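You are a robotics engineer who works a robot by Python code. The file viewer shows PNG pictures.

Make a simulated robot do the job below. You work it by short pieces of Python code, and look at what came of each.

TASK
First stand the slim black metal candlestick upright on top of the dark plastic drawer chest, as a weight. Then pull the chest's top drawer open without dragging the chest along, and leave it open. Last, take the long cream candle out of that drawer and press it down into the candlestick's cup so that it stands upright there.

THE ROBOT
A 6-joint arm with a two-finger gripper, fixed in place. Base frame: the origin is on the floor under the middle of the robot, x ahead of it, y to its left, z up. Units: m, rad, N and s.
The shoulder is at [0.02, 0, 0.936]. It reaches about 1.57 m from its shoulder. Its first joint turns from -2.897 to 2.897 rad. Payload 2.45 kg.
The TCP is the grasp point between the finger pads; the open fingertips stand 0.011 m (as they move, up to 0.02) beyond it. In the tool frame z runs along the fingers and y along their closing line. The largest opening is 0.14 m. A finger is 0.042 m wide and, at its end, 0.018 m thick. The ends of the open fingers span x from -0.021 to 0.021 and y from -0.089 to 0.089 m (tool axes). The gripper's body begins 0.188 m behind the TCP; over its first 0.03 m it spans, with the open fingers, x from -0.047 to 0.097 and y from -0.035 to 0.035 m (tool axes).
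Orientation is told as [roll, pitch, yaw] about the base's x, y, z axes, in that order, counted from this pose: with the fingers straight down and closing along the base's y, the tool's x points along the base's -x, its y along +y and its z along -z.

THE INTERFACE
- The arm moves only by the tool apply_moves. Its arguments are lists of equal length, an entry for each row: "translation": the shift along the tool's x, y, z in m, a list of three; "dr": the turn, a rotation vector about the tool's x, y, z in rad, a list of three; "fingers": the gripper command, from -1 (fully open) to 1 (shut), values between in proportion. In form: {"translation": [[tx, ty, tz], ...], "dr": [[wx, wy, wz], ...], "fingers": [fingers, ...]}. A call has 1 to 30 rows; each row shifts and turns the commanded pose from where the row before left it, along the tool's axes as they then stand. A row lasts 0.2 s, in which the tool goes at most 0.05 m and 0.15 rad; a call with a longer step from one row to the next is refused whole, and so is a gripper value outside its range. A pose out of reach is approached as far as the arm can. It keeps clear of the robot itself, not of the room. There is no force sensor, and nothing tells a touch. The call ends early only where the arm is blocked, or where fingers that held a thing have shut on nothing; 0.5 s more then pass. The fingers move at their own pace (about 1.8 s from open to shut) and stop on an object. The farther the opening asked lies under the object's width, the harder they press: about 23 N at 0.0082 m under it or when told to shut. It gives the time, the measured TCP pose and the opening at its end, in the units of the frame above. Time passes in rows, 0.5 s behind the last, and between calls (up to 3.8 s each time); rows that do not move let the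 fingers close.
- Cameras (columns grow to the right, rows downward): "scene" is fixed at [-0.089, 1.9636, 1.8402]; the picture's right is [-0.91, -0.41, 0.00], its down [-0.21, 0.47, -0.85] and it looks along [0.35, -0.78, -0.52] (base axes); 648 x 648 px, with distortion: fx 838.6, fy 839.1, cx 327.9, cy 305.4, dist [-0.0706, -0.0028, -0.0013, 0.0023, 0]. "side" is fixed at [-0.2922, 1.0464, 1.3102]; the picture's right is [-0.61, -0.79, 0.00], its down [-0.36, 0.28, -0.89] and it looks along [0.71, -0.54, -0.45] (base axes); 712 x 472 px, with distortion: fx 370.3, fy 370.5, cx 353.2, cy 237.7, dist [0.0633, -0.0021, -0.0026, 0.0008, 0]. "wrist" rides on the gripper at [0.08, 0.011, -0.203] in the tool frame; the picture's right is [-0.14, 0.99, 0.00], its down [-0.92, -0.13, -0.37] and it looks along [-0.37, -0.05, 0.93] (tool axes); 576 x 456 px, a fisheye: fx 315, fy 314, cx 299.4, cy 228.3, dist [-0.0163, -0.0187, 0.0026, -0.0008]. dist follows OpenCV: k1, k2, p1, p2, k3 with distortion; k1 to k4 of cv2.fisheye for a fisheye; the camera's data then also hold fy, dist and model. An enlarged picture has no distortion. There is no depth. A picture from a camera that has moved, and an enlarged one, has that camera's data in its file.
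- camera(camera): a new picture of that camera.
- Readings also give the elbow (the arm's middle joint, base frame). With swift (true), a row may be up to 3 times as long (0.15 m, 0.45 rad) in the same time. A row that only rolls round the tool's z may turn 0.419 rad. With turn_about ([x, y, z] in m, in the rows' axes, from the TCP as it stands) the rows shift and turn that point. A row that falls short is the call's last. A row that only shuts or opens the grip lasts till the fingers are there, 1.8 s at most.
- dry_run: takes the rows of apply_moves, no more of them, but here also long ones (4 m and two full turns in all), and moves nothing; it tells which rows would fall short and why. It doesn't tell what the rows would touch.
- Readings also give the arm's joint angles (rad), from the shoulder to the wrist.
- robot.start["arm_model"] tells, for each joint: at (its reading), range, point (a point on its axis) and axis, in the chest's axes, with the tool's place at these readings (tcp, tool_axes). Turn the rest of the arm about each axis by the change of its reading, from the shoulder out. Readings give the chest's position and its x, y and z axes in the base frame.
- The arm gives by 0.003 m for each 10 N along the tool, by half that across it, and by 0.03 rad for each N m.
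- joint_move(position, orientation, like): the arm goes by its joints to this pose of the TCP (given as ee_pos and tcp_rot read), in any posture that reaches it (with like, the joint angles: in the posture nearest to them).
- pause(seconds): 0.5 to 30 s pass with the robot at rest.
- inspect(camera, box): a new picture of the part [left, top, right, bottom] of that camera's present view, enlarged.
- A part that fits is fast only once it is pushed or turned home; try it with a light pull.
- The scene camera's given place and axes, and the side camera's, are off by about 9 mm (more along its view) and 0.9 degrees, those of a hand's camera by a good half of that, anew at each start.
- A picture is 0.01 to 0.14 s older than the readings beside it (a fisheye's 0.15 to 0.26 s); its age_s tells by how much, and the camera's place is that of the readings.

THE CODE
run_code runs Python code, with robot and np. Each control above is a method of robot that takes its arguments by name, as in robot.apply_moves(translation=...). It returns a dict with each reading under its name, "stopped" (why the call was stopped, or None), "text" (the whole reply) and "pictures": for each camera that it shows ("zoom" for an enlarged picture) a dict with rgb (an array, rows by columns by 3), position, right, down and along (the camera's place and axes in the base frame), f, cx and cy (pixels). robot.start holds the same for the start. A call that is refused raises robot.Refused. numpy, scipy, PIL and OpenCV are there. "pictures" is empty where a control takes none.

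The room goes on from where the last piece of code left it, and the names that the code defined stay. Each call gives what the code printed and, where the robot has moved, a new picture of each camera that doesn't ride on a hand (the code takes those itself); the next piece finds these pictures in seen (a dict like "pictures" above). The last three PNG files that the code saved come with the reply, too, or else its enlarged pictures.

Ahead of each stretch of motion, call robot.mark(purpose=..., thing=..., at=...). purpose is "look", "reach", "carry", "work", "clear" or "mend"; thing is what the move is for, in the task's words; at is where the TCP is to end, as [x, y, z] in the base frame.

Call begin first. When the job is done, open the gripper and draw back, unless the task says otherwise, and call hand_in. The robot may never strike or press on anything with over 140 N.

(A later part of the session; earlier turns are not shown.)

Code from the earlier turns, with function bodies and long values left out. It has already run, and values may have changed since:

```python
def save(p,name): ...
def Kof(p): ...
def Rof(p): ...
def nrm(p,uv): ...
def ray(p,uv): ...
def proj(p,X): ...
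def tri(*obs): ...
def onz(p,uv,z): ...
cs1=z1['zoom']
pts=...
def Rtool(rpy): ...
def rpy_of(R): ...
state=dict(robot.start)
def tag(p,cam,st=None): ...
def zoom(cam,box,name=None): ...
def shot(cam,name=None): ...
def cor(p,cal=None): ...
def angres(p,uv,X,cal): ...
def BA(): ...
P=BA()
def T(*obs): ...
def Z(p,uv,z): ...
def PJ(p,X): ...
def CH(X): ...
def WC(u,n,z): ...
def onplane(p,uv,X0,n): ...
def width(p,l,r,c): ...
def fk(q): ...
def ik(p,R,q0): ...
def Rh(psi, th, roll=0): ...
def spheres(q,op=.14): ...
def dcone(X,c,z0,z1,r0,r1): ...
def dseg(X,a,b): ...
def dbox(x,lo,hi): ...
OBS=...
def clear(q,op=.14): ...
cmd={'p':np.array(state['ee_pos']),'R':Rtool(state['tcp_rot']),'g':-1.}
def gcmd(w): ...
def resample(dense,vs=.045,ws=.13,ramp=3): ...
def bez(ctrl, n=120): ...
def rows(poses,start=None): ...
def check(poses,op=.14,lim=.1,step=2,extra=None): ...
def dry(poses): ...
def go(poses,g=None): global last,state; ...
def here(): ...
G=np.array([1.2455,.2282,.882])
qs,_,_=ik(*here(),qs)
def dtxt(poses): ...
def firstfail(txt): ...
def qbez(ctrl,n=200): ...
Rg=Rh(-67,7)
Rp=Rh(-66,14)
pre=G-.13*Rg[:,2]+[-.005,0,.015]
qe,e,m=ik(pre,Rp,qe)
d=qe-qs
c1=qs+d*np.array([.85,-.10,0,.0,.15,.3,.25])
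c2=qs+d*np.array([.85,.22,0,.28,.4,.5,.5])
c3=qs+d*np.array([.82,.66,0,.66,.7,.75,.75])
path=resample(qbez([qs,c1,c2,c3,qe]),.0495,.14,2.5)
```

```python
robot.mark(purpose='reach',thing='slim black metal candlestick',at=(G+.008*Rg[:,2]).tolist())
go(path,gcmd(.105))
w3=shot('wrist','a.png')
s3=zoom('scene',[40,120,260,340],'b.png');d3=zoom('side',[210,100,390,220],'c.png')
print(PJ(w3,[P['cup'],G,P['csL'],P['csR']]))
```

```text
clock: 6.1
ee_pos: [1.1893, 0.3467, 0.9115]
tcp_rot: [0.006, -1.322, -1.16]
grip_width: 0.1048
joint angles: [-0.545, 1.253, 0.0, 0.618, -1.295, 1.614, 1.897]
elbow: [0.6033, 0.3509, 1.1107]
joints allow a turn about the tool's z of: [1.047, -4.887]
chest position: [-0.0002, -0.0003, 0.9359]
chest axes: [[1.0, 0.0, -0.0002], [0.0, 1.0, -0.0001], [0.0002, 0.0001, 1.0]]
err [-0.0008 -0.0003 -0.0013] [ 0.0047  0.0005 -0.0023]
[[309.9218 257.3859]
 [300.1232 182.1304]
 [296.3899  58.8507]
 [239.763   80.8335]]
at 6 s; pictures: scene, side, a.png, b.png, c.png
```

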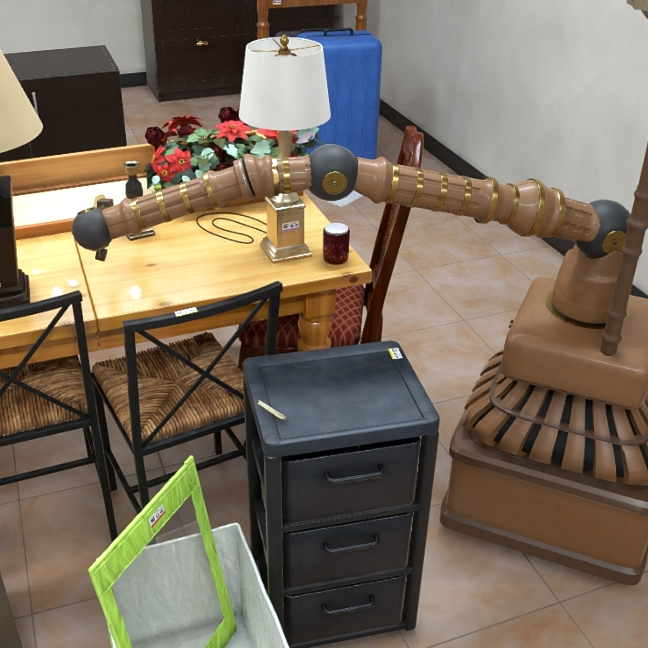

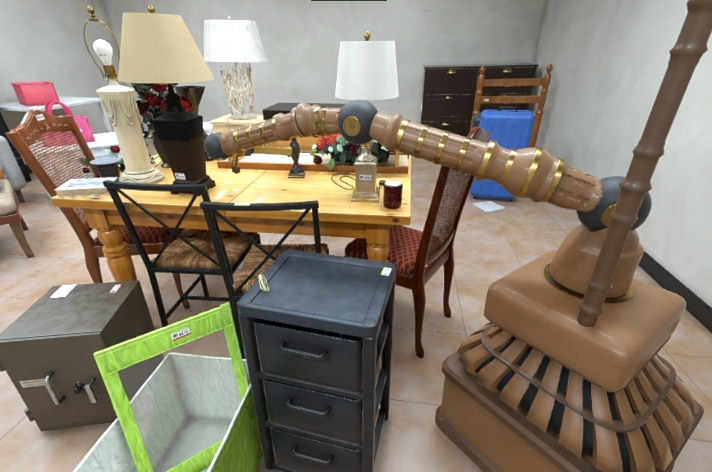

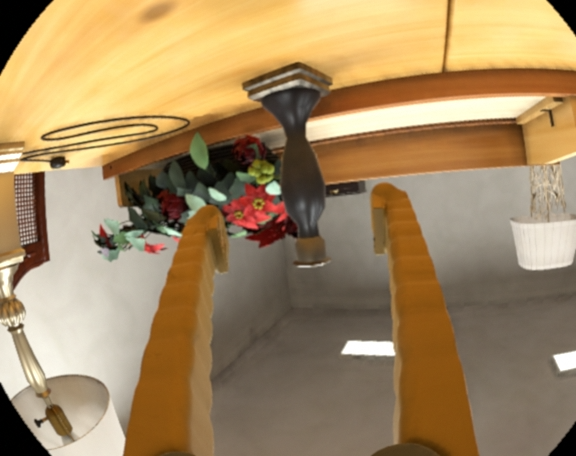

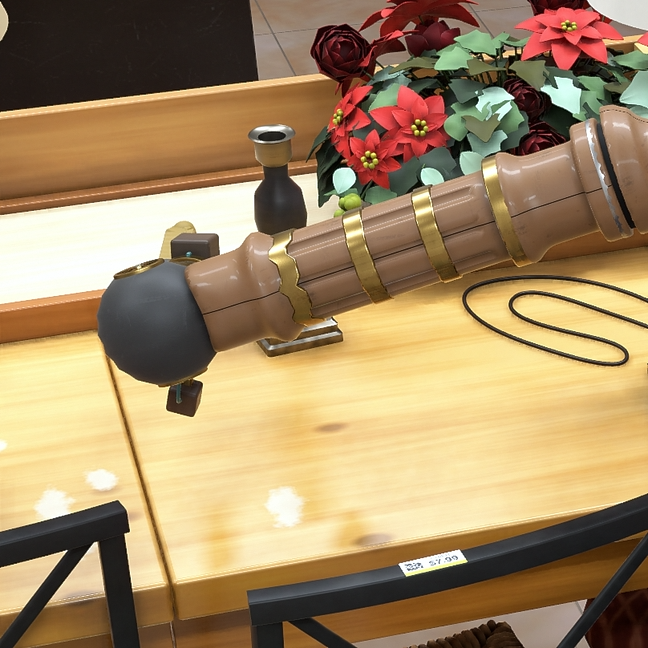

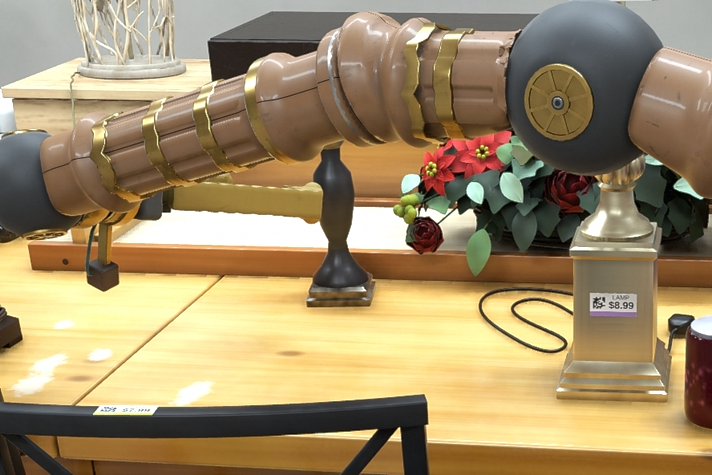

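```python
w4=zoom('wrist',[180,45,420,285],'a.png')
print(PJ(w4,[P['cup'],G,P['csL'],P['csR']]))
_,_,J=fk(np.array(state['joint angles']));print(J)
print(width(d3,(585,-3),(585,175),J[3]),width(d3,(368,12),(385,150),J[4]),PJ(d3,J[3:6]))
print(PJ(w4,[w4['tcp']+w4['Rt']@[0,s*.0614,.004] for s in(-1,1)]))
```

```text
[[306.8165 506.3497]
 [287.5298 357.322 ]
 [279.4926  75.7606]
 [157.0945 128.8878]]
[[ 0.0197 -0.0004  0.719 ]
 [ 0.0197 -0.0004  0.9362]
 [ 0.1902  0.103   1.0018]
 [ 0.6012  0.3521  1.1093]
 [ 0.7571  0.4467  1.1031]
 [ 1.0626  0.6319  0.9926]
 [ 1.0902  0.57    0.9753]]
(array([0.6021, 0.3533, 1.1069]), np.float64(0.12947226187779723)) (array([0.7553, 0.4435, 1.1007]), np.float64(0.10637472606992343)) [[586.9951  85.0748]
 [371.8671  79.4688]
 [ 30.9627 182.6428]]
[[110.4988 455.5599]
 [451.1449 412.1863]]
at 6 s; pictures: a.png
```

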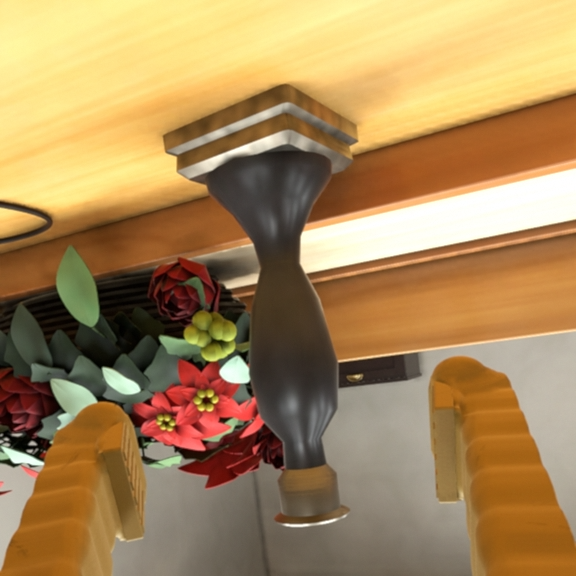

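```python
pts['cup'].append((w4,(312.5,516.5)));pts['csL'].append((w4,(286,84)));pts['csR'].append((w4,(164,136)))
pts['csB']=[(cs1,(219,503)),(w4,(357,125))]
P=BA()
print(P['cup'],(P['csB']+P['csR'])/2)
U=P['B']-P['A'];U[2]=0;U/=np.linalg.norm(U);N=np.array([-U[1],U[0],0]);O=(P['A']+P['B'])/2;O[2]=0;print(O,U)
```

```text
{'scene': array([-0.0059,  0.0125, -0.0143, -0.0004,  0.0015, -0.0083]), 'side': array([-0.0043, -0.0127,  0.0049,  0.0001,  0.005 , -0.0105]), 'wrist': array([-0.0079,  0.0052, -0.0057, -0.0002, -0.0005,  0.001 ])} [0.2192 0.6652 0.0012 0.4456] rms 0.36877601961639966 1.5964825140571237 12
A [0.254  0.5923 0.7038] [0.0017 0.0022 0.0017]
B [0.5273 0.8022 0.7041] [0.0019 0.0026 0.0016]
C [0.6693 0.5886 0.7029] [0.002  0.0027 0.0018]
D [0.4048 0.4037 0.7045] [0.0017 0.0025 0.0019]
cup [1.2469 0.2331 0.9708] [0.0018 0.0028 0.0015]
lab1 [0.8076 0.1921 0.8434] [0.0023 0.0031 0.0018]
lab2 [0.7755 0.1586 0.8668] [0.0023 0.003  0.0018]
dowel [0.605  0.1797 0.7409] [0.0021 0.0034 0.0026]
lb [0.8185 0.227  0.7604] [0.0027 0.0035 0.0021]
csL [1.2395 0.284  0.7614] [0.0021 0.0036 0.0018]
csR [1.1966 0.2225 0.7608] [0.0018 0.0033 0.0017]
jar [0.6777 0.1331 0.8549] [0.0025 0.0035 0.0019]
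paper1 [ 1.5379 -1.9176  0.0146] [0.0115 0.0212 0.0096]
paper2 [ 1.6083 -1.7531  0.0062] [0.0112 0.0191 0.0091]
csB [1.2981 0.2427 0.7616] [0.0052 0.0084 0.0038]
[1.2469 0.2331 0.9708] [1.2473 0.2326 0.7612]
[0.3907 0.6972 0.    ] [0.7931 0.6091 0.    ]
at 6 s; pictures: none, as the robot has not moved
```

```python
G=np.array([1.247,.2325,.8845]);Gt=G+.008*Rg[:,2]
path=resample(bez([here(),(G-.055*Rg[:,2],Rg),(Gt,Rg)]),.028,.1,2.5);check(path,.105,.1,1)
txt=dtxt(path);print(txt)
assert 'every row' in txt
robot.mark(purpose='reach',thing='slim black metal candlestick',at=Gt.tolist())
go(path+[path[-1]],[gcmd(.105)]*(len(path)-2)+[gcmd(.09),gcmd(.08),1])
w5=shot('wrist','a.png')
s5=zoom('scene',[60,120,220,280],'b.png');d5=zoom('side',[230,115,350,195],'c.png')
```

```text
0 [1.195 0.338 0.91 ] [-0.54  1.26  0.62 -1.32  1.61  1.9 ] dq0.02 e0.000 m0.39 [('chair', 0.074, 'fore'), ('table', 0.094, 'cam')] 
1 [1.204 0.321 0.905] [-0.52  1.28  0.61 -1.35  1.61  1.9 ] dq0.03 e0.000 m0.40 [('chair', 0.07, 'fore'), ('table', 0.082, 'cam')] 
2 [1.216 0.299 0.898] [-0.5   1.29  0.61 -1.38  1.6   1.91] dq0.03 e0.000 m0.40 [('shade1', 0.095, 'elbow'), ('chair', 0.073, 'fore'), ('table', 0.069, 'cam')] 
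3 [1.227 0.276 0.893] [-0.48  1.3   0.61 -1.41  1.6   1.92] dq0.03 e0.000 m0.41 [('shade1', 0.085, 'fore'), ('chair', 0.083, 'fore'), ('flow', 0.084, 'fing'), ('table', 0.058, 'cam')] 
4 [1.238 0.253 0.888] [-0.46  1.31  0.61 -1.43  1.58  1.92] dq0.02 e0.000 m0.42 [('shade1', 0.076, 'fore'), ('chair', 0.099, 'fore'), ('flow', 0.058, 'fing'), ('table', 0.05, 'cam')] 
5 [1.246 0.235 0.885] [-0.45  1.31  0.61 -1.44  1.57  1.93] dq0.02 e0.000 m0.44 [('shade1', 0.067, 'fore'), ('flow', 0.038, 'fing'), ('table', 0.045, 'cam')] 
6 [1.25  0.225 0.884] [-0.44  1.31  0.61 -1.44  1.56  1.93] dq0.01 e0.000 m0.44 [('shade1', 0.063, 'fore'), ('flow', 0.028, 'fing'), ('table', 0.044, 'cam')] 
every row is in reach
clock: 9.8
ee_pos: [1.2511, 0.2249, 0.8832]
tcp_rot: [0.015, -1.448, -1.185]
grip_width: 0.0485
joint angles: [-0.436, 1.312, 0.0, 0.614, -1.442, 1.56, 1.929]
elbow: [0.6427, 0.2918, 1.0695]
joints allow a turn about the tool's z of: [1.047, -4.887]
chest position: [-0.0002, -0.0003, 0.9359]
chest axes: [[1.0, 0.0, -0.0001], [0.0, 1.0, -0.0001], [0.0001, 0.0001, 1.0]]
err [ 0.001  -0.0003 -0.0003] [ 0.0013 -0.0015 -0.0007]
at 10 s; pictures: scene, side, a.png, b.png, c.png
```

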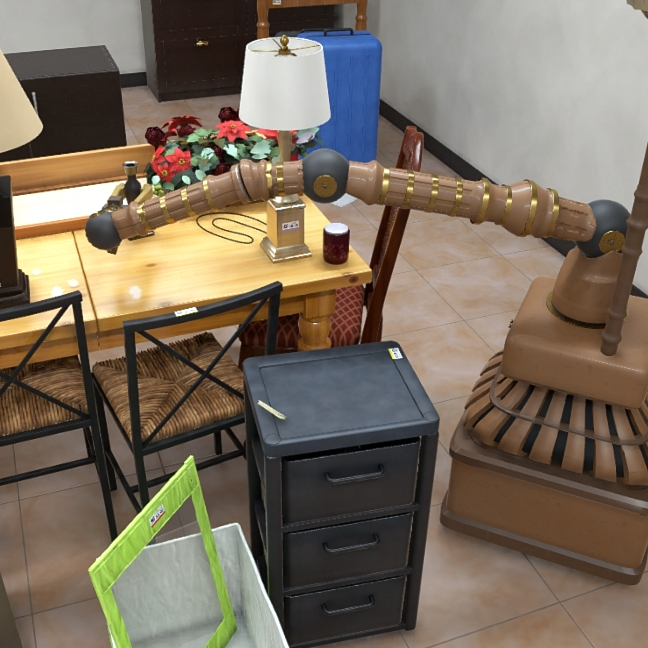

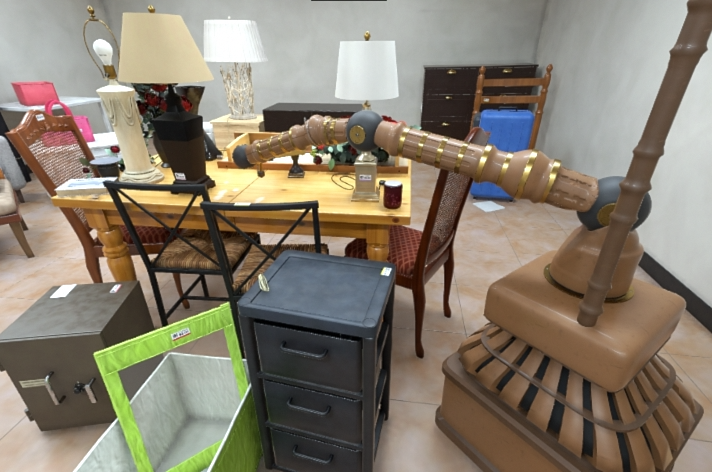

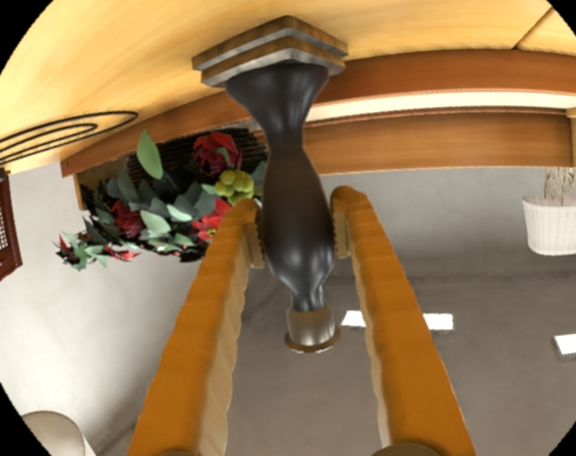

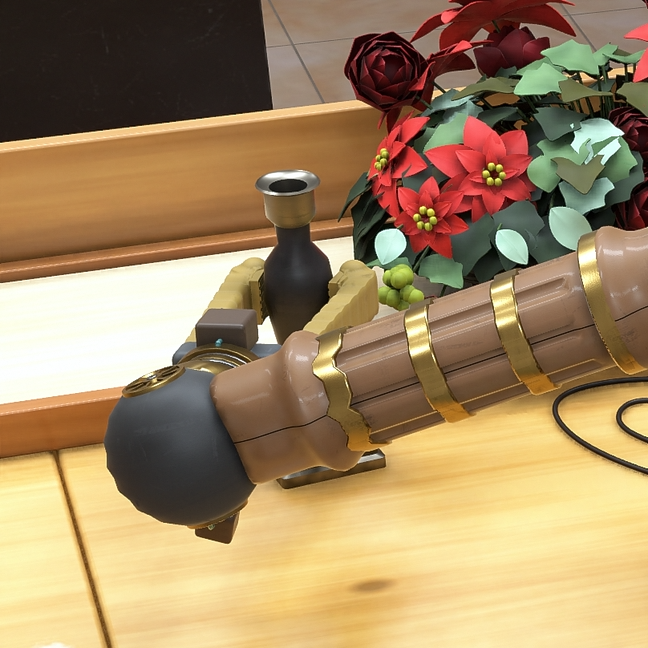

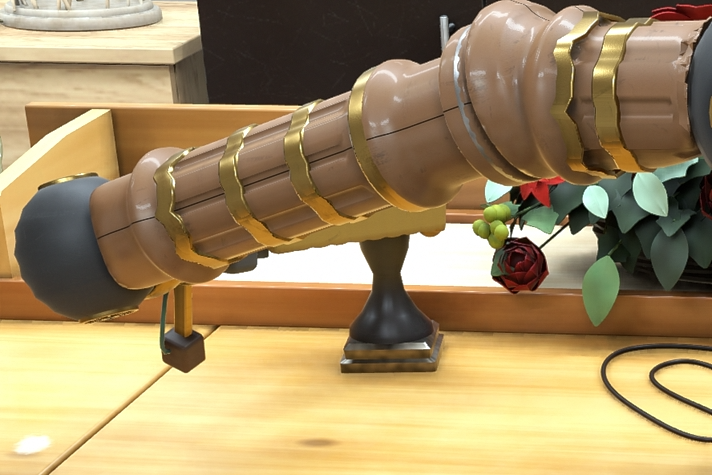

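```python
wg=zoom('wrist',[130,10,480,360],'a.png')
grasp_state=dict(state)
CS=WC(0,-.16,0);dz=.7025-.7605
Pl=np.array([CS[0],CS[1],G[2]+dz])+.008*Rg[:,2];print(Pl)
held=[(Rg.T@(np.array([1.247,.2325,z])+off-Gt),r) for z,off,r in[(.97,[0,0,0],.022),(.885,[0,0,0],.025)]+[(.762,[.053*np.cos(a),.053*np.sin(a),0],.002) for a in np.arange(8)*np.pi/4]]
lift=Gt+[-.022,.035,.04]
p1=resample(bez([here(),(Gt+[0,0,.028],Rg),(lift,Rg)]),.02,.1,2)
p2=resample(bez([(lift,Rg),([1.14,.42,1.04],Rg),([.95,.52,1.10],Rg),([.62,.56,1.12],Rg),(Pl+[0,0,.24],Rg),(Pl+[0,0,.025],Rg)]),.042,.1,3)
print(len(p1),len(p2));check(p1+p2,.05,.09,1,held);dry(p1+p2)
```

```text
[0.4912 0.563  0.8255]
5 26
0 [1.25  0.226 0.891] [-0.44  1.31  0.61 -1.44  1.56  1.92] dq0.01 e0.000 m0.44 [('shade1', 0.06, 'fore'), ('flow', 0.034, 'fing'), ('table', 0.051, 'cam')] [('flow', 0.052), ('table', 0.01)]
1 [1.246 0.232 0.905] [-0.44  1.29  0.62 -1.44  1.57  1.91] dq0.01 e0.000 m0.44 [('shade1', 0.057, 'fore'), ('flow', 0.046, 'fing'), ('table', 0.065, 'cam')] [('flow', 0.06), ('table', 0.023)]
2 [1.24  0.242 0.915] [-0.45  1.28  0.63 -1.44  1.58  1.91] dq0.01 e0.000 m0.43 [('shade1', 0.059, 'fore'), ('flow', 0.061, 'fing'), ('table', 0.075, 'cam')] [('flow', 0.058), ('table', 0.033)]
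3 [1.232 0.254 0.921] [-0.47  1.27  0.64 -1.43  1.59  1.91] dq0.01 e0.000 m0.42 [('shade1', 0.064, 'fore'), ('flow', 0.076, 'fing'), ('table', 0.081, 'cam')] [('flow', 0.062), ('table', 0.04)]
4 [1.228 0.26  0.924] [-0.47  1.27  0.64 -1.43  1.6   1.91] dq0.01 e0.000 m0.41 [('shade1', 0.068, 'fore'), ('flow', 0.083, 'fing'), ('table', 0.084, 'cam')] [('flow', 0.065), ('table', 0.042)]
5 [1.222 0.27  0.931] [-0.48  1.26  0.64 -1.43  1.61  1.91] dq0.01 e0.000 m0.40 [('shade1', 0.073, 'fore')] [('flow', 0.07), ('table', 0.049)]
6 [1.21  0.29  0.945] [-0.5   1.24  0.65 -1.42  1.62  1.91] dq0.02 e0.000 m0.38 [('shade1', 0.084, 'fore')] [('flow', 0.084), ('table', 0.064)]
7 [1.188 0.318 0.965] [-0.53  1.22  0.68 -1.41  1.65  1.91] dq0.03 e0.000 m0.35 [] [('table', 0.084)]
8 [1.163 0.345 0.984] [-0.56  1.18  0.72 -1.4   1.68  1.92] dq0.04 e0.000 m0.33 [] []
9 [1.135 0.37  1.001] [-0.59  1.15  0.77 -1.39  1.7   1.94] dq0.05 e0.000 m0.30 [] []
10 [1.104 0.393 1.016] [-0.62  1.11  0.82 -1.38  1.73  1.96] dq0.06 e0.000 m0.28 [] []
11 [1.071 0.414 1.03 ] [-0.65  1.07  0.88 -1.36  1.75  1.99] dq0.06 e0.000 m0.25 [] []
12 [1.036 0.433 1.041] [-0.68  1.03  0.94 -1.34  1.78  2.02] dq0.06 e0.000 m0.23 [] []
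13 [1.    0.45  1.052] [-0.71  1.    1.   -1.32  1.8   2.05] dq0.06 e0.000 m0.21 [] []
14 [0.963 0.466 1.06 ] [-0.75  0.96  1.06 -1.3   1.82  2.08] dq0.06 e0.000 m0.19 [] []
15 [0.925 0.48  1.067] [-0.78  0.93  1.12 -1.28  1.84  2.11] dq0.06 e0.000 m0.16 [] []
16 [0.887 0.493 1.072] [-0.81  0.9   1.18 -1.25  1.86  2.15] dq0.06 e0.000 m0.14 [] []
17 [0.847 0.504 1.076] [-0.85  0.87  1.24 -1.23  1.88  2.19] dq0.06 e0.000 m0.12 [] []
18 [0.807 0.515 1.078] [-0.88  0.84  1.29 -1.2   1.9   2.22] dq0.05 e0.000 m0.11 [] [('chair', 0.081)]
19 [0.767 0.524 1.078] [-0.92  0.82  1.34 -1.16  1.92  2.26] dq0.05 e0.000 m0.09 [] [('chair', 0.079)]
20 [0.727 0.533 1.076] [-0.96  0.8   1.39 -1.13  1.94  2.3 ] dq0.05 e0.000 m0.07 [] [('chair', 0.077)]
21 [0.687 0.54  1.07 ] [-0.99  0.78  1.44 -1.09  1.95  2.35] dq0.05 e0.000 m0.06 [] [('chair', 0.072)]
22 [0.647 0.547 1.062] [-1.03  0.77  1.48 -1.05  1.96  2.39] dq0.05 e0.000 m0.05 [] [('chair', 0.066)]
23 [0.609 0.552 1.048] [-1.07  0.76  1.52 -1.01  1.97  2.44] dq0.05 e0.000 m0.04 [] [('chair', 0.069)]
24 [0.573 0.556 1.029] [-1.1   0.76  1.56 -0.96  1.96  2.49] dq0.05 e0.000 m0.04 [] [('chair', 0.079)]
25 [0.541 0.56  1.003] [-1.13  0.77  1.6  -0.92  1.95  2.55] dq0.06 e0.000 m0.05 [] []
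26 [0.517 0.562 0.97 ] [-1.16  0.8   1.63 -0.88  1.94  2.6 ] dq0.05 e0.000 m0.07 [] []
27 [0.501 0.563 0.932] [-1.17  0.83  1.64 -0.85  1.91  2.65] dq0.05 e0.000 m0.10 [] []
28 [0.493 0.563 0.892] [-1.18  0.87  1.65 -0.83  1.88  2.69] dq0.04 e0.000 m0.13 [] [('chest', 0.063)]
29 [0.491 0.563 0.864] [-1.18  0.9   1.65 -0.82  1.86  2.72] dq0.03 e0.000 m0.14 [('chest', 0.079, 'cam')] [('chest', 0.036)]
30 [0.491 0.563 0.851] [-1.19  0.92  1.65 -0.82  1.85  2.73] dq0.02 e0.000 m0.15 [('chest', 0.065, 'cam')] [('chest', 0.022)]
every row is in reach
at 10 s; pictures: scene, side, a.png
```

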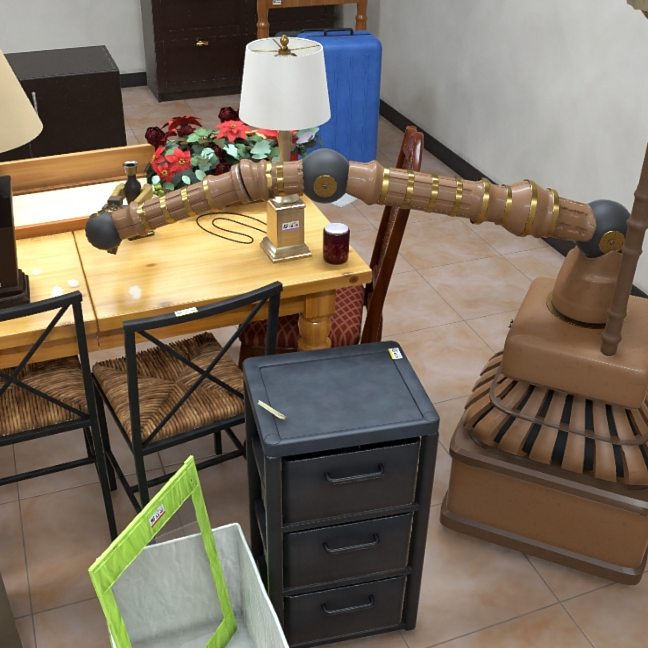

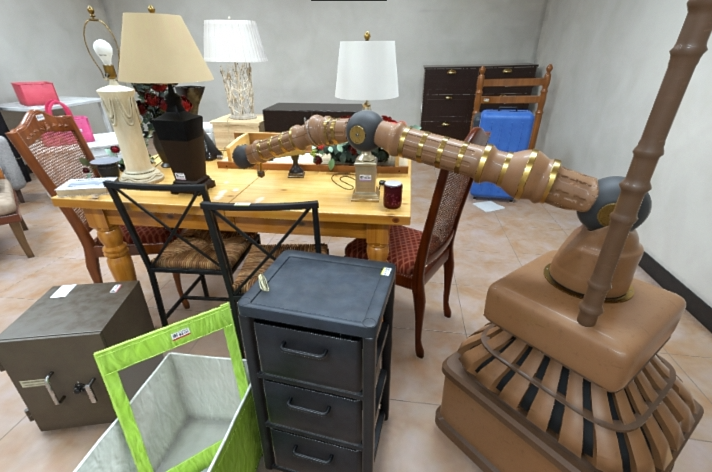

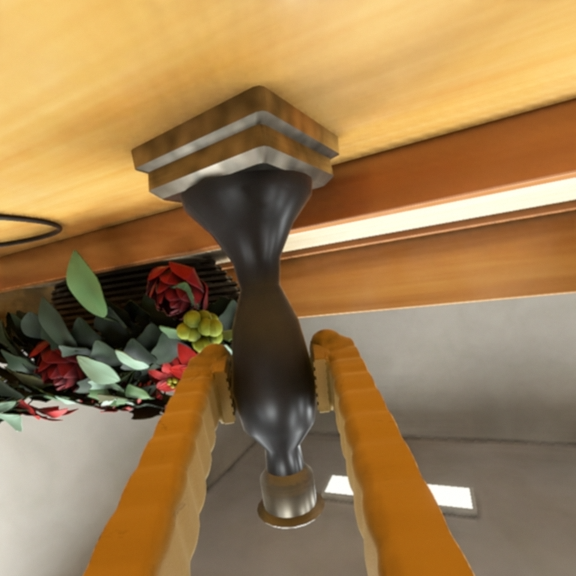

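```python
Rpl=Rh(-55,7);Pl=np.array([CS[0],CS[1],G[2]+dz])+.008*Rpl[:,2]
robot.mark(purpose='carry',thing='slim black metal candlestick',at=Pl.tolist())
go(p1,1)
wl=zoom('wrist',[130,10,480,360],'a.png');d5=zoom('side',[230,115,350,195],'c.png')
```

```text
clock: 11.3
ee_pos: [1.2274, 0.2588, 0.922]
tcp_rot: [0.009, -1.448, -1.178]
grip_width: 0.0485
joint angles: [-0.471, 1.264, 0.0, 0.651, -1.431, 1.593, 1.922]
elbow: [0.6273, 0.3107, 1.1042]
joints allow a turn about the tool's z of: [1.047, -4.887]
chest position: [-0.0001, -0.0003, 0.9359]
chest axes: [[1.0, 0.0, -0.0002], [0.0, 1.0, -0.0001], [0.0002, 0.0001, 1.0]]
err [-0.0007 -0.0014 -0.0015] [ 0.001  -0.0008  0.0003]
at 11 s; pictures: scene, side, a.png, c.png
```

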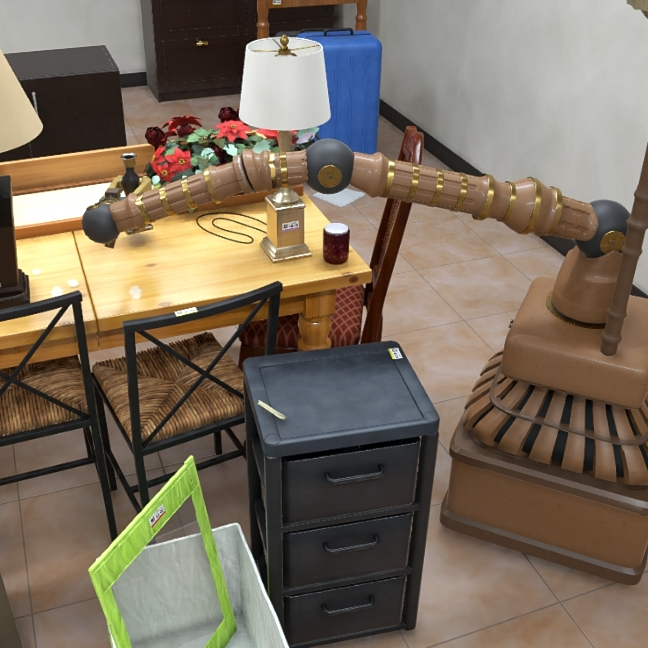

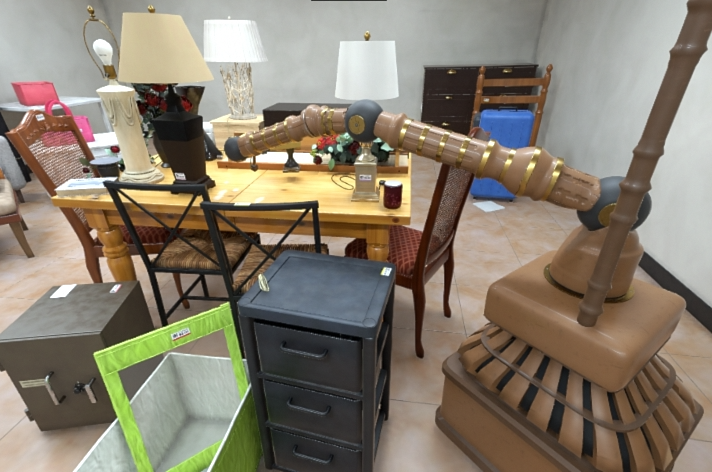

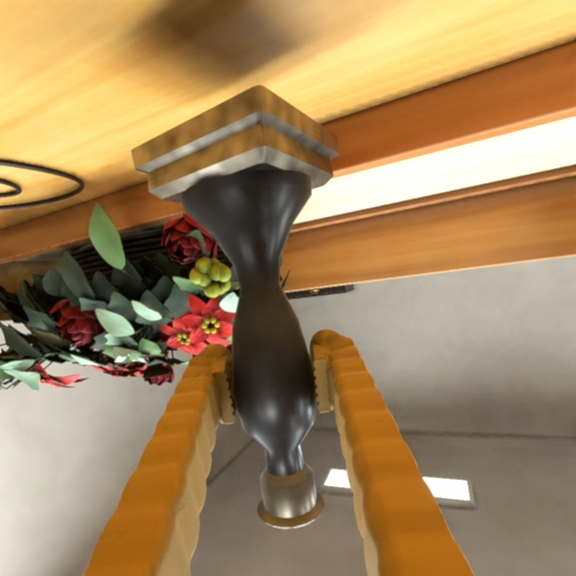

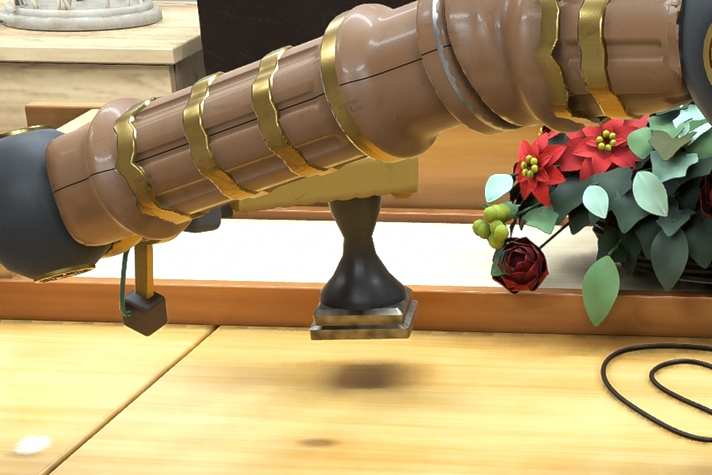

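```python
p2=resample(bez([here(),([1.14,.42,1.04],Rg),([.95,.52,1.10],Rh(-58,7)),([.62,.56,1.12],Rpl),(Pl+[0,0,.24],Rpl),(Pl+[0,0,.02],Rpl)]),.042,.1,3)
check(p2,.05,.08,3,held);txt=dtxt(p2);assert 'every row' in txt,txt
robot.mark(purpose='carry',thing='slim black metal candlestick',at=Pl.tolist())
go(p2,1)
w6=zoom('wrist',[130,10,480,360],'a.png');s6=zoom('scene',[235,260,445,470],'b.png');d6=zoom('side',[230,190,420,330],'c.png')
```

```text
0 [1.222 0.27  0.931] [-0.48  1.26  0.65 -1.43  1.61  1.91] dq0.01 e0.000 m0.40 [('shade1', 0.073, 'fore')] [('flow', 0.07), ('table', 0.049)]
3 [1.162 0.345 0.984] [-0.56  1.17  0.75 -1.41  1.66  1.93] dq0.05 e0.000 m0.35 [] []
6 [1.071 0.414 1.03 ] [-0.66  1.04  0.96 -1.38  1.7   2.02] dq0.07 e0.000 m0.31 [] []
9 [0.962 0.466 1.06 ] [-0.76  0.91  1.17 -1.34  1.73  2.12] dq0.07 e0.000 m0.28 [] []
12 [0.846 0.505 1.076] [-0.86  0.81  1.36 -1.28  1.76  2.22] dq0.06 e0.000 m0.24 [] []
15 [0.726 0.533 1.075] [-0.98  0.73  1.52 -1.21  1.8   2.32] dq0.05 e0.000 m0.21 [] [('chair', 0.077)]
18 [0.607 0.553 1.047] [-1.11  0.7   1.65 -1.11  1.83  2.45] dq0.05 e0.000 m0.18 [] [('chair', 0.068)]
21 [0.517 0.562 0.966] [-1.2   0.75  1.75 -1.01  1.81  2.6 ] dq0.05 e0.000 m0.20 [] []
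24 [0.493 0.564 0.859] [-1.23  0.86  1.77 -0.96  1.75  2.73] dq0.03 e0.000 m0.26 [('chest', 0.076, 'cam')] [('chest', 0.031)]
25 [0.493 0.564 0.846] [-1.23  0.88  1.77 -0.96  1.74  2.74] dq0.02 e0.000 m0.26 [('chest', 0.063, 'cam')] [('chest', 0.017)]
clock: 16.9
ee_pos: [0.4934, 0.5624, 0.8453]
tcp_rot: [0.023, -1.445, -0.985]
grip_width: 0.0485
joint angles: [-1.23, 0.878, 0.0, 1.768, -0.958, 1.737, 2.742]
elbow: [0.2109, 0.5379, 1.3455]
joints allow a turn about the tool's z of: [0.175, -5.76]
chest position: [-0.0002, -0.0002, 0.9359]
chest axes: [[1.0, 0.0, -0.0001], [0.0, 1.0, -0.0002], [0.0001, 0.0002, 1.0]]
err [ 0.0007 -0.0014 -0.0002] [ 0.0046 -0.0003 -0.0022]
at 17 s; pictures: scene, side, a.png, b.png, c.png
```

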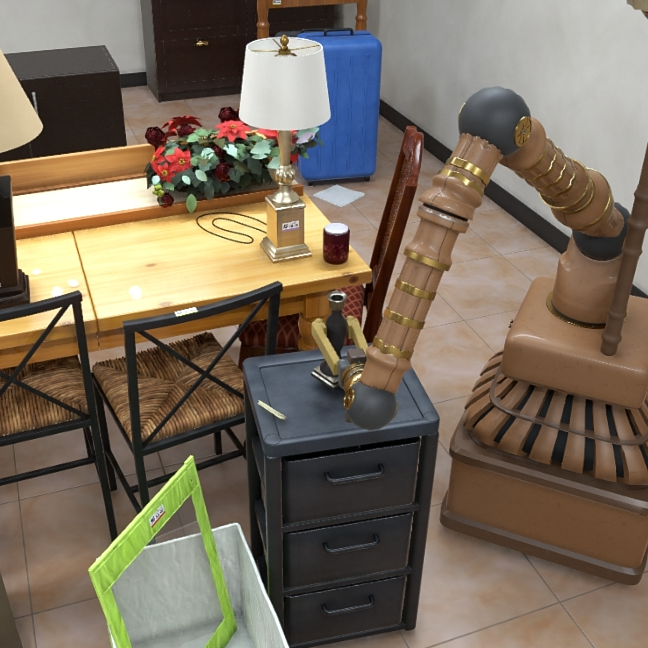

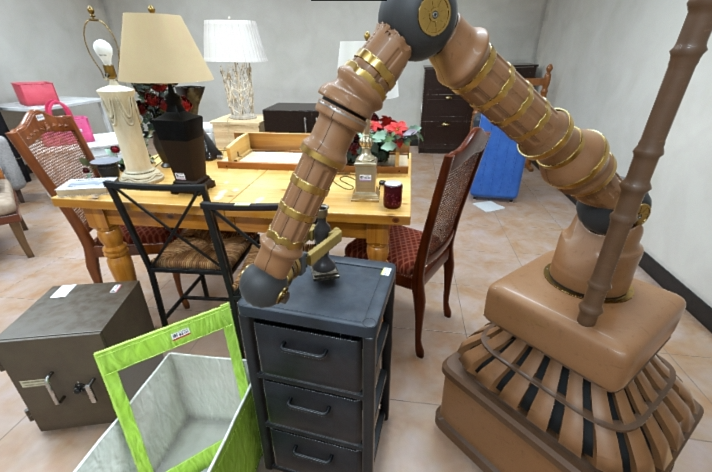

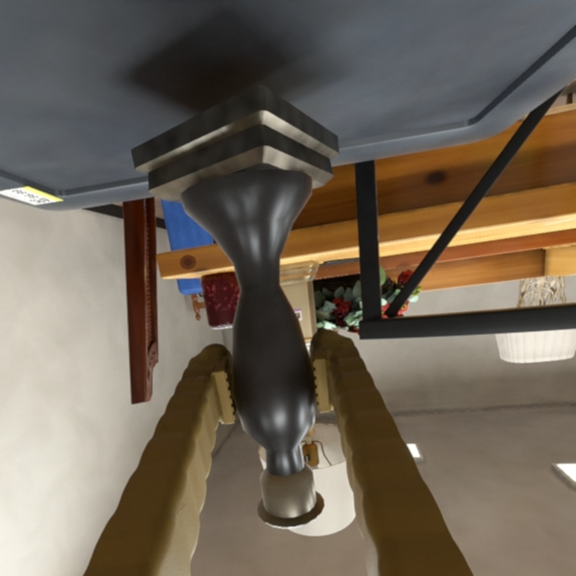

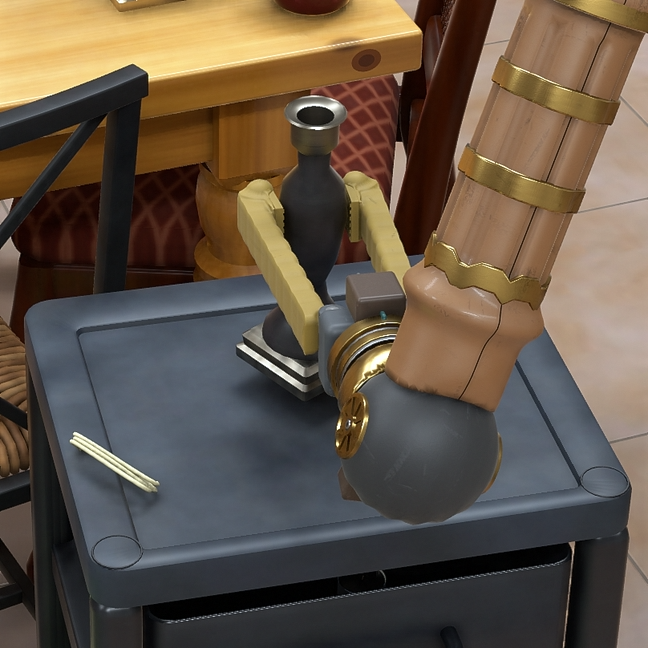

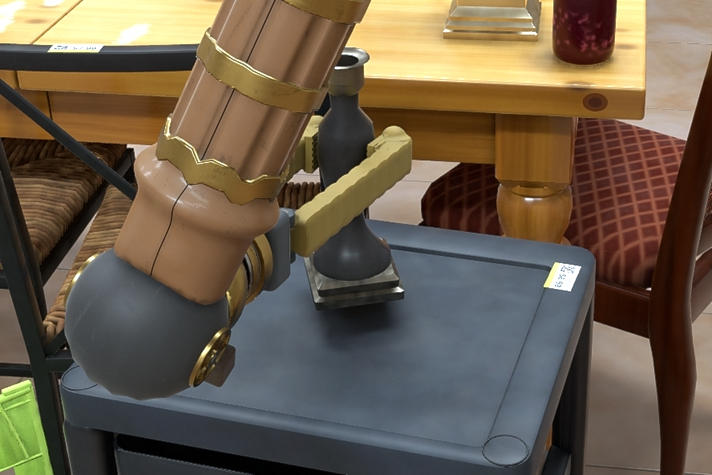

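```python
pts['cup2']=[(s6,(315.5,112)),(d6,(345,57.5)),(w6,(291,510.5))]
pts['csL2']=[(s6,(305,401)),(d6,(316,310)),(w6,(259,85))]
pts['csR2']=[(d6,(405,298.5)),(w6,(132,150))]
pts['csB2']=[(s6,(236.5,355.5)),(w6,(338,137))]
pts['D'].append((w6,(28,195)))
pts['dowel']+=[(w6,(187.5,262)),(d6,(595,102.5))]
pts['cup'].append((wg,(291,510.5)));pts['csL'].append((wg,(259,85)));pts['csR'].append((wg,(132,150)));pts['csB'].append((wg,(338,137)))
P=BA()
w7=zoom('wrist',[380,30,500,110],'a.png');s7=zoom('scene',[250,355,290,395],'b.png');d7=zoom('side',[345,250,405,290],'c.png')
```

```text
{'scene': array([-0.0064,  0.0128, -0.015 ,  0.0005,  0.0018, -0.0063]), 'side': array([-0.0057, -0.0123,  0.0037,  0.0001,  0.0047, -0.0106]), 'wrist': array([-0.0071,  0.0057, -0.0064, -0.0008, -0.0015,  0.0043])} [0.2172 0.6651 0.0013 0.445 ] rms 0.7860136957143269 5.727453273058754 173
A [0.2527 0.5924 0.7035] [0.0014 0.0019 0.0016]
B [0.5254 0.8022 0.7035] [0.0016 0.0022 0.0016]
C [0.667  0.5891 0.7022] [0.0018 0.0022 0.0017]
D [0.4025 0.4046 0.7038] [0.0011 0.0019 0.0014]
cup [1.2471 0.2317 0.9683] [0.0012 0.0022 0.0014]
lab1 [0.8048 0.194  0.8426] [0.0022 0.0026 0.0017]
lab2 [0.7727 0.1606 0.866 ] [0.0022 0.0026 0.0017]
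dowel [0.6029 0.1812 0.7398] [0.0013 0.002  0.0016]
lb [0.816  0.2283 0.7596] [0.0026 0.0031 0.002 ]
csL [1.2375 0.2848 0.7593] [0.0014 0.0029 0.0014]
csR [1.1962 0.222  0.7579] [0.0011 0.0026 0.0013]
jar [0.6755 0.1347 0.8544] [0.0024 0.0032 0.0018]
paper1 [ 1.5351 -1.9156  0.0128] [0.011  0.021  0.0095]
paper2 [ 1.6055 -1.7514  0.0042] [0.0108 0.0189 0.0091]
csB [1.301  0.2356 0.7562] [0.0051 0.0079 0.0032]
cup2 [0.4874 0.5705 0.9305] [0.0011 0.0019 0.0011]
csL2 [0.4681 0.6201 0.7225] [0.0016 0.0022 0.0015]
csR2 [0.4408 0.5492 0.7203] [0.0013 0.0021 0.0013]
csB2 [0.5357 0.5894 0.7213] [0.0019 0.0026 0.0015]
at 17 s; pictures: a.png, b.png, c.png
```

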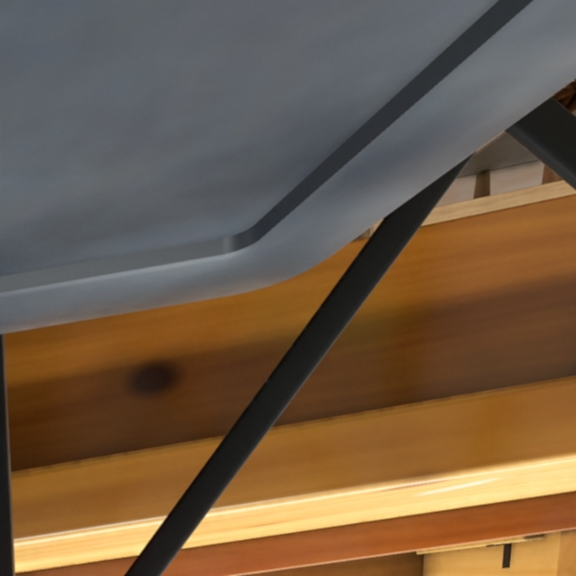

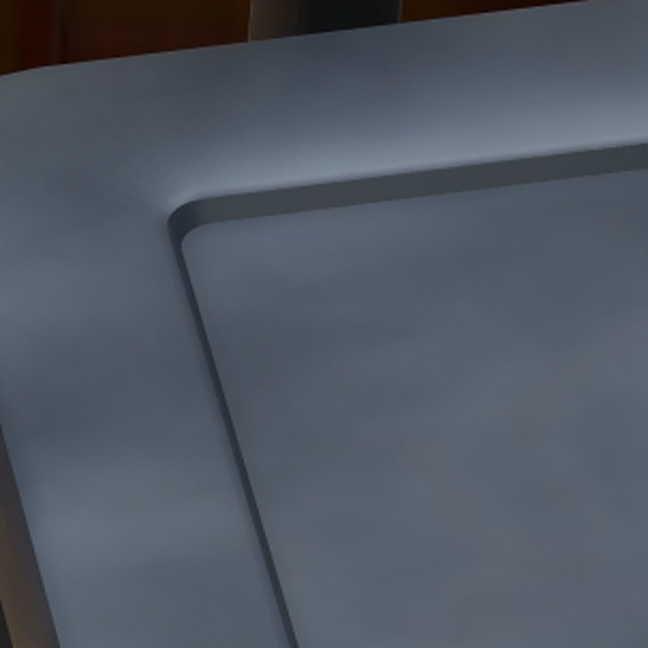

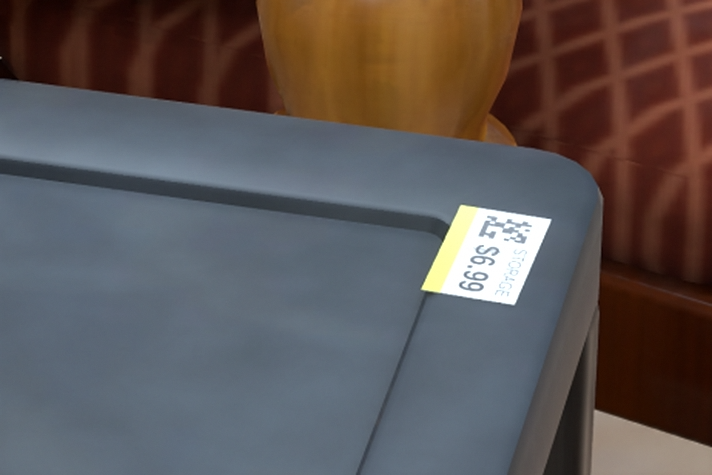

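```python
tgt=cmd['p']+[0,0,-.0238]
robot.mark(purpose='carry',thing='slim black metal candlestick',at=tgt.tolist())
p0=cmd['p'].copy()
go([(p0+[0,0,-x],Rpl) for x in(.006,.013,.018,.0215,.0238)],1)
w8=zoom('wrist',[130,10,480,360],'a.png');s8=zoom('scene',[290,285,400,395],'b.png');d8=zoom('side',[270,205,390,295],'c.png')
U=P['B']-P['A'];U[2]=0;U/=np.linalg.norm(U);N=np.array([-U[1],U[0],0]);O=(P['A']+P['B'])/2;O[2]=0
HD=np.degrees(np.arctan2(-N[1],-N[0]));print(HD)
for pull in(0,.12,.2,.25):
  for th in(10,20,30,40):
    s=''
    for dpsi in(-10,0,10):
        R=Rh(HD+dpsi,th,-90);q,e,m=ik(WC(0,.0415+pull,.5995),R,[-1.4,1.2,0,1.3,-.8,1.8,1.]);s+=' | %d q1 %.2f q2 %.2f q5 %.2f q6 %.2f e%.3f m%.2f'%(dpsi,q[0],q[1],q[5],q[6],e,m)
    print(pull,th,s)
```

```text
clock: 18.0
ee_pos: [0.4934, 0.5625, 0.8236]
tcp_rot: [0.013, -1.446, -0.975]
grip_width: 0.0485
joint angles: [-1.23, 0.906, 0.0, 1.763, -0.955, 1.724, 2.759]
elbow: [0.2161, 0.548, 1.3306]
joints allow a turn about the tool's z of: [0.175, -5.76]
chest position: [-0.0003, -0.0002, 0.9359]
chest axes: [[1.0, 0.0, 0.0], [0.0, 1.0, -0.0002], [0.0, 0.0002, 1.0]]
err [ 0.0007 -0.0013  0.0019] [ 0.0031  0.0002 -0.0022]
-52.423896016836
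0 10  | -10 q1 -1.38 q2 1.29 q5 1.85 q6 1.20 e0.000 m0.15 | 0 q1 -1.42 q2 1.25 q5 1.75 q6 1.20 e0.000 m0.25 | 10 q1 -1.45 q2 1.22 q5 1.66 q6 1.22 e0.000 m0.35
0 20  | -10 q1 -1.37 q2 1.21 q5 1.69 q6 1.21 e0.000 m0.31 | 0 q1 -1.41 q2 1.18 q5 1.60 q6 1.20 e0.000 m0.41 | 10 q1 -1.44 q2 1.14 q5 1.50 q6 1.20 e0.000 m0.51
0 30  | -10 q1 -1.35 q2 1.13 q5 1.52 q6 1.20 e0.000 m0.48 | 0 q1 -1.39 q2 1.10 q5 1.43 q6 1.18 e0.000 m0.57 | 10 q1 -1.42 q2 1.07 q5 1.34 q6 1.18 e0.000 m0.67
0 40  | -10 q1 -1.33 q2 1.06 q5 1.35 q6 1.19 e0.000 m0.66 | 0 q1 -1.36 q2 1.03 q5 1.26 q6 1.16 e0.000 m0.74 | 10 q1 -1.39 q2 1.00 q5 1.18 q6 1.14 e0.000 m0.83
0.12 10  | -10 q1 -1.46 q2 1.38 q5 2.03 q6 1.13 e0.000 m-0.02 | 0 q1 -1.50 q2 1.34 q5 1.91 q6 1.11 e0.000 m0.10 | 10 q1 -1.53 q2 1.30 q5 1.79 q6 1.11 e0.000 m0.22
0.12 20  | -10 q1 -1.45 q2 1.30 q5 1.86 q6 1.15 e0.000 m0.15 | 0 q1 -1.49 q2 1.26 q5 1.75 q6 1.12 e0.000 m0.26 | 10 q1 -1.52 q2 1.22 q5 1.64 q6 1.11 e0.000 m0.37
0.12 30  | -10 q1 -1.44 q2 1.22 q5 1.68 q6 1.17 e0.000 m0.33 | 0 q1 -1.47 q2 1.18 q5 1.58 q6 1.13 e0.000 m0.43 | 10 q1 -1.51 q2 1.15 q5 1.48 q6 1.10 e0.000 m0.53
0.12 40  | -10 q1 -1.42 q2 1.14 q5 1.50 q6 1.17 e0.000 m0.51 | 0 q1 -1.45 q2 1.11 q5 1.41 q6 1.11 e0.000 m0.60 | 10 q1 -1.48 q2 1.08 q5 1.31 q6 1.08 e0.000 m0.70
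0.2 10  | -10 q1 -1.51 q2 1.49 q5 2.18 q6 1.04 e0.000 m-0.17 | 0 q1 -1.54 q2 1.43 q5 2.04 q6 1.02 e0.000 m-0.03 | 10 q1 -1.58 q2 1.37 q5 1.90 q6 1.02 e0.000 m0.11
0.2 20  | -10 q1 -1.50 q2 1.39 q5 2.00 q6 1.10 e0.000 m0.01 | 0 q1 -1.54 q2 1.34 q5 1.87 q6 1.06 e0.000 m0.13 | 10 q1 -1.57 q2 1.29 q5 1.75 q6 1.04 e0.000 m0.26
0.2 30  | -10 q1 -1.49 q2 1.30 q5 1.81 q6 1.14 e0.000 m0.20 | 0 q1 -1.52 q2 1.26 q5 1.70 q6 1.08 e0.000 m0.31 | 10 q1 -1.55 q2 1.21 q5 1.58 q6 1.05 e0.000 m0.42
0.2 40  | -10 q1 -1.47 q2 1.21 q5 1.61 q6 1.15 e0.000 m0.39 | 0 q1 -1.50 q2 1.17 q5 1.52 q6 1.09 e0.000 m0.49 | 10 q1 -1.53 q2 1.14 q5 1.41 q6 1.03 e0.000 m0.59
0.25 10  | -10 q1 -1.53 q2 1.60 q5 2.32 q6 0.92 e0.000 m-0.31 | 0 q1 -1.57 q2 1.51 q5 2.14 q6 0.94 e0.000 m-0.13 | 10 q1 -1.61 q2 1.43 q5 1.98 q6 0.95 e0.000 m0.03
0.25 20  | -10 q1 -1.53 q2 1.48 q5 2.11 q6 1.05 e0.000 m-0.11 | 0 q1 -1.56 q2 1.41 q5 1.97 q6 1.01 e0.000 m0.04 | 10 q1 -1.60 q2 1.35 q5 1.82 q6 0.99 e0.000 m0.18
0.25 30  | -10 q1 -1.52 q2 1.37 q5 1.91 q6 1.11 e0.000 m0.10 | 0 q1 -1.55 q2 1.32 q5 1.79 q6 1.05 e0.000 m0.22 | 10 q1 -1.58 q2 1.26 q5 1.66 q6 1.01 e0.000 m0.35
0.25 40  | -10 q1 -1.50 q2 1.27 q5 1.70 q6 1.14 e0.000 m0.31 | 0 q1 -1.53 q2 1.23 q5 1.60 q6 1.06 e0.000 m0.41 | 10 q1 -1.56 q2 1.19 q5 1.49 q6 1.01 e0.000 m0.52
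at 18 s; pictures: scene, side, a.png, b.png, c.png
```

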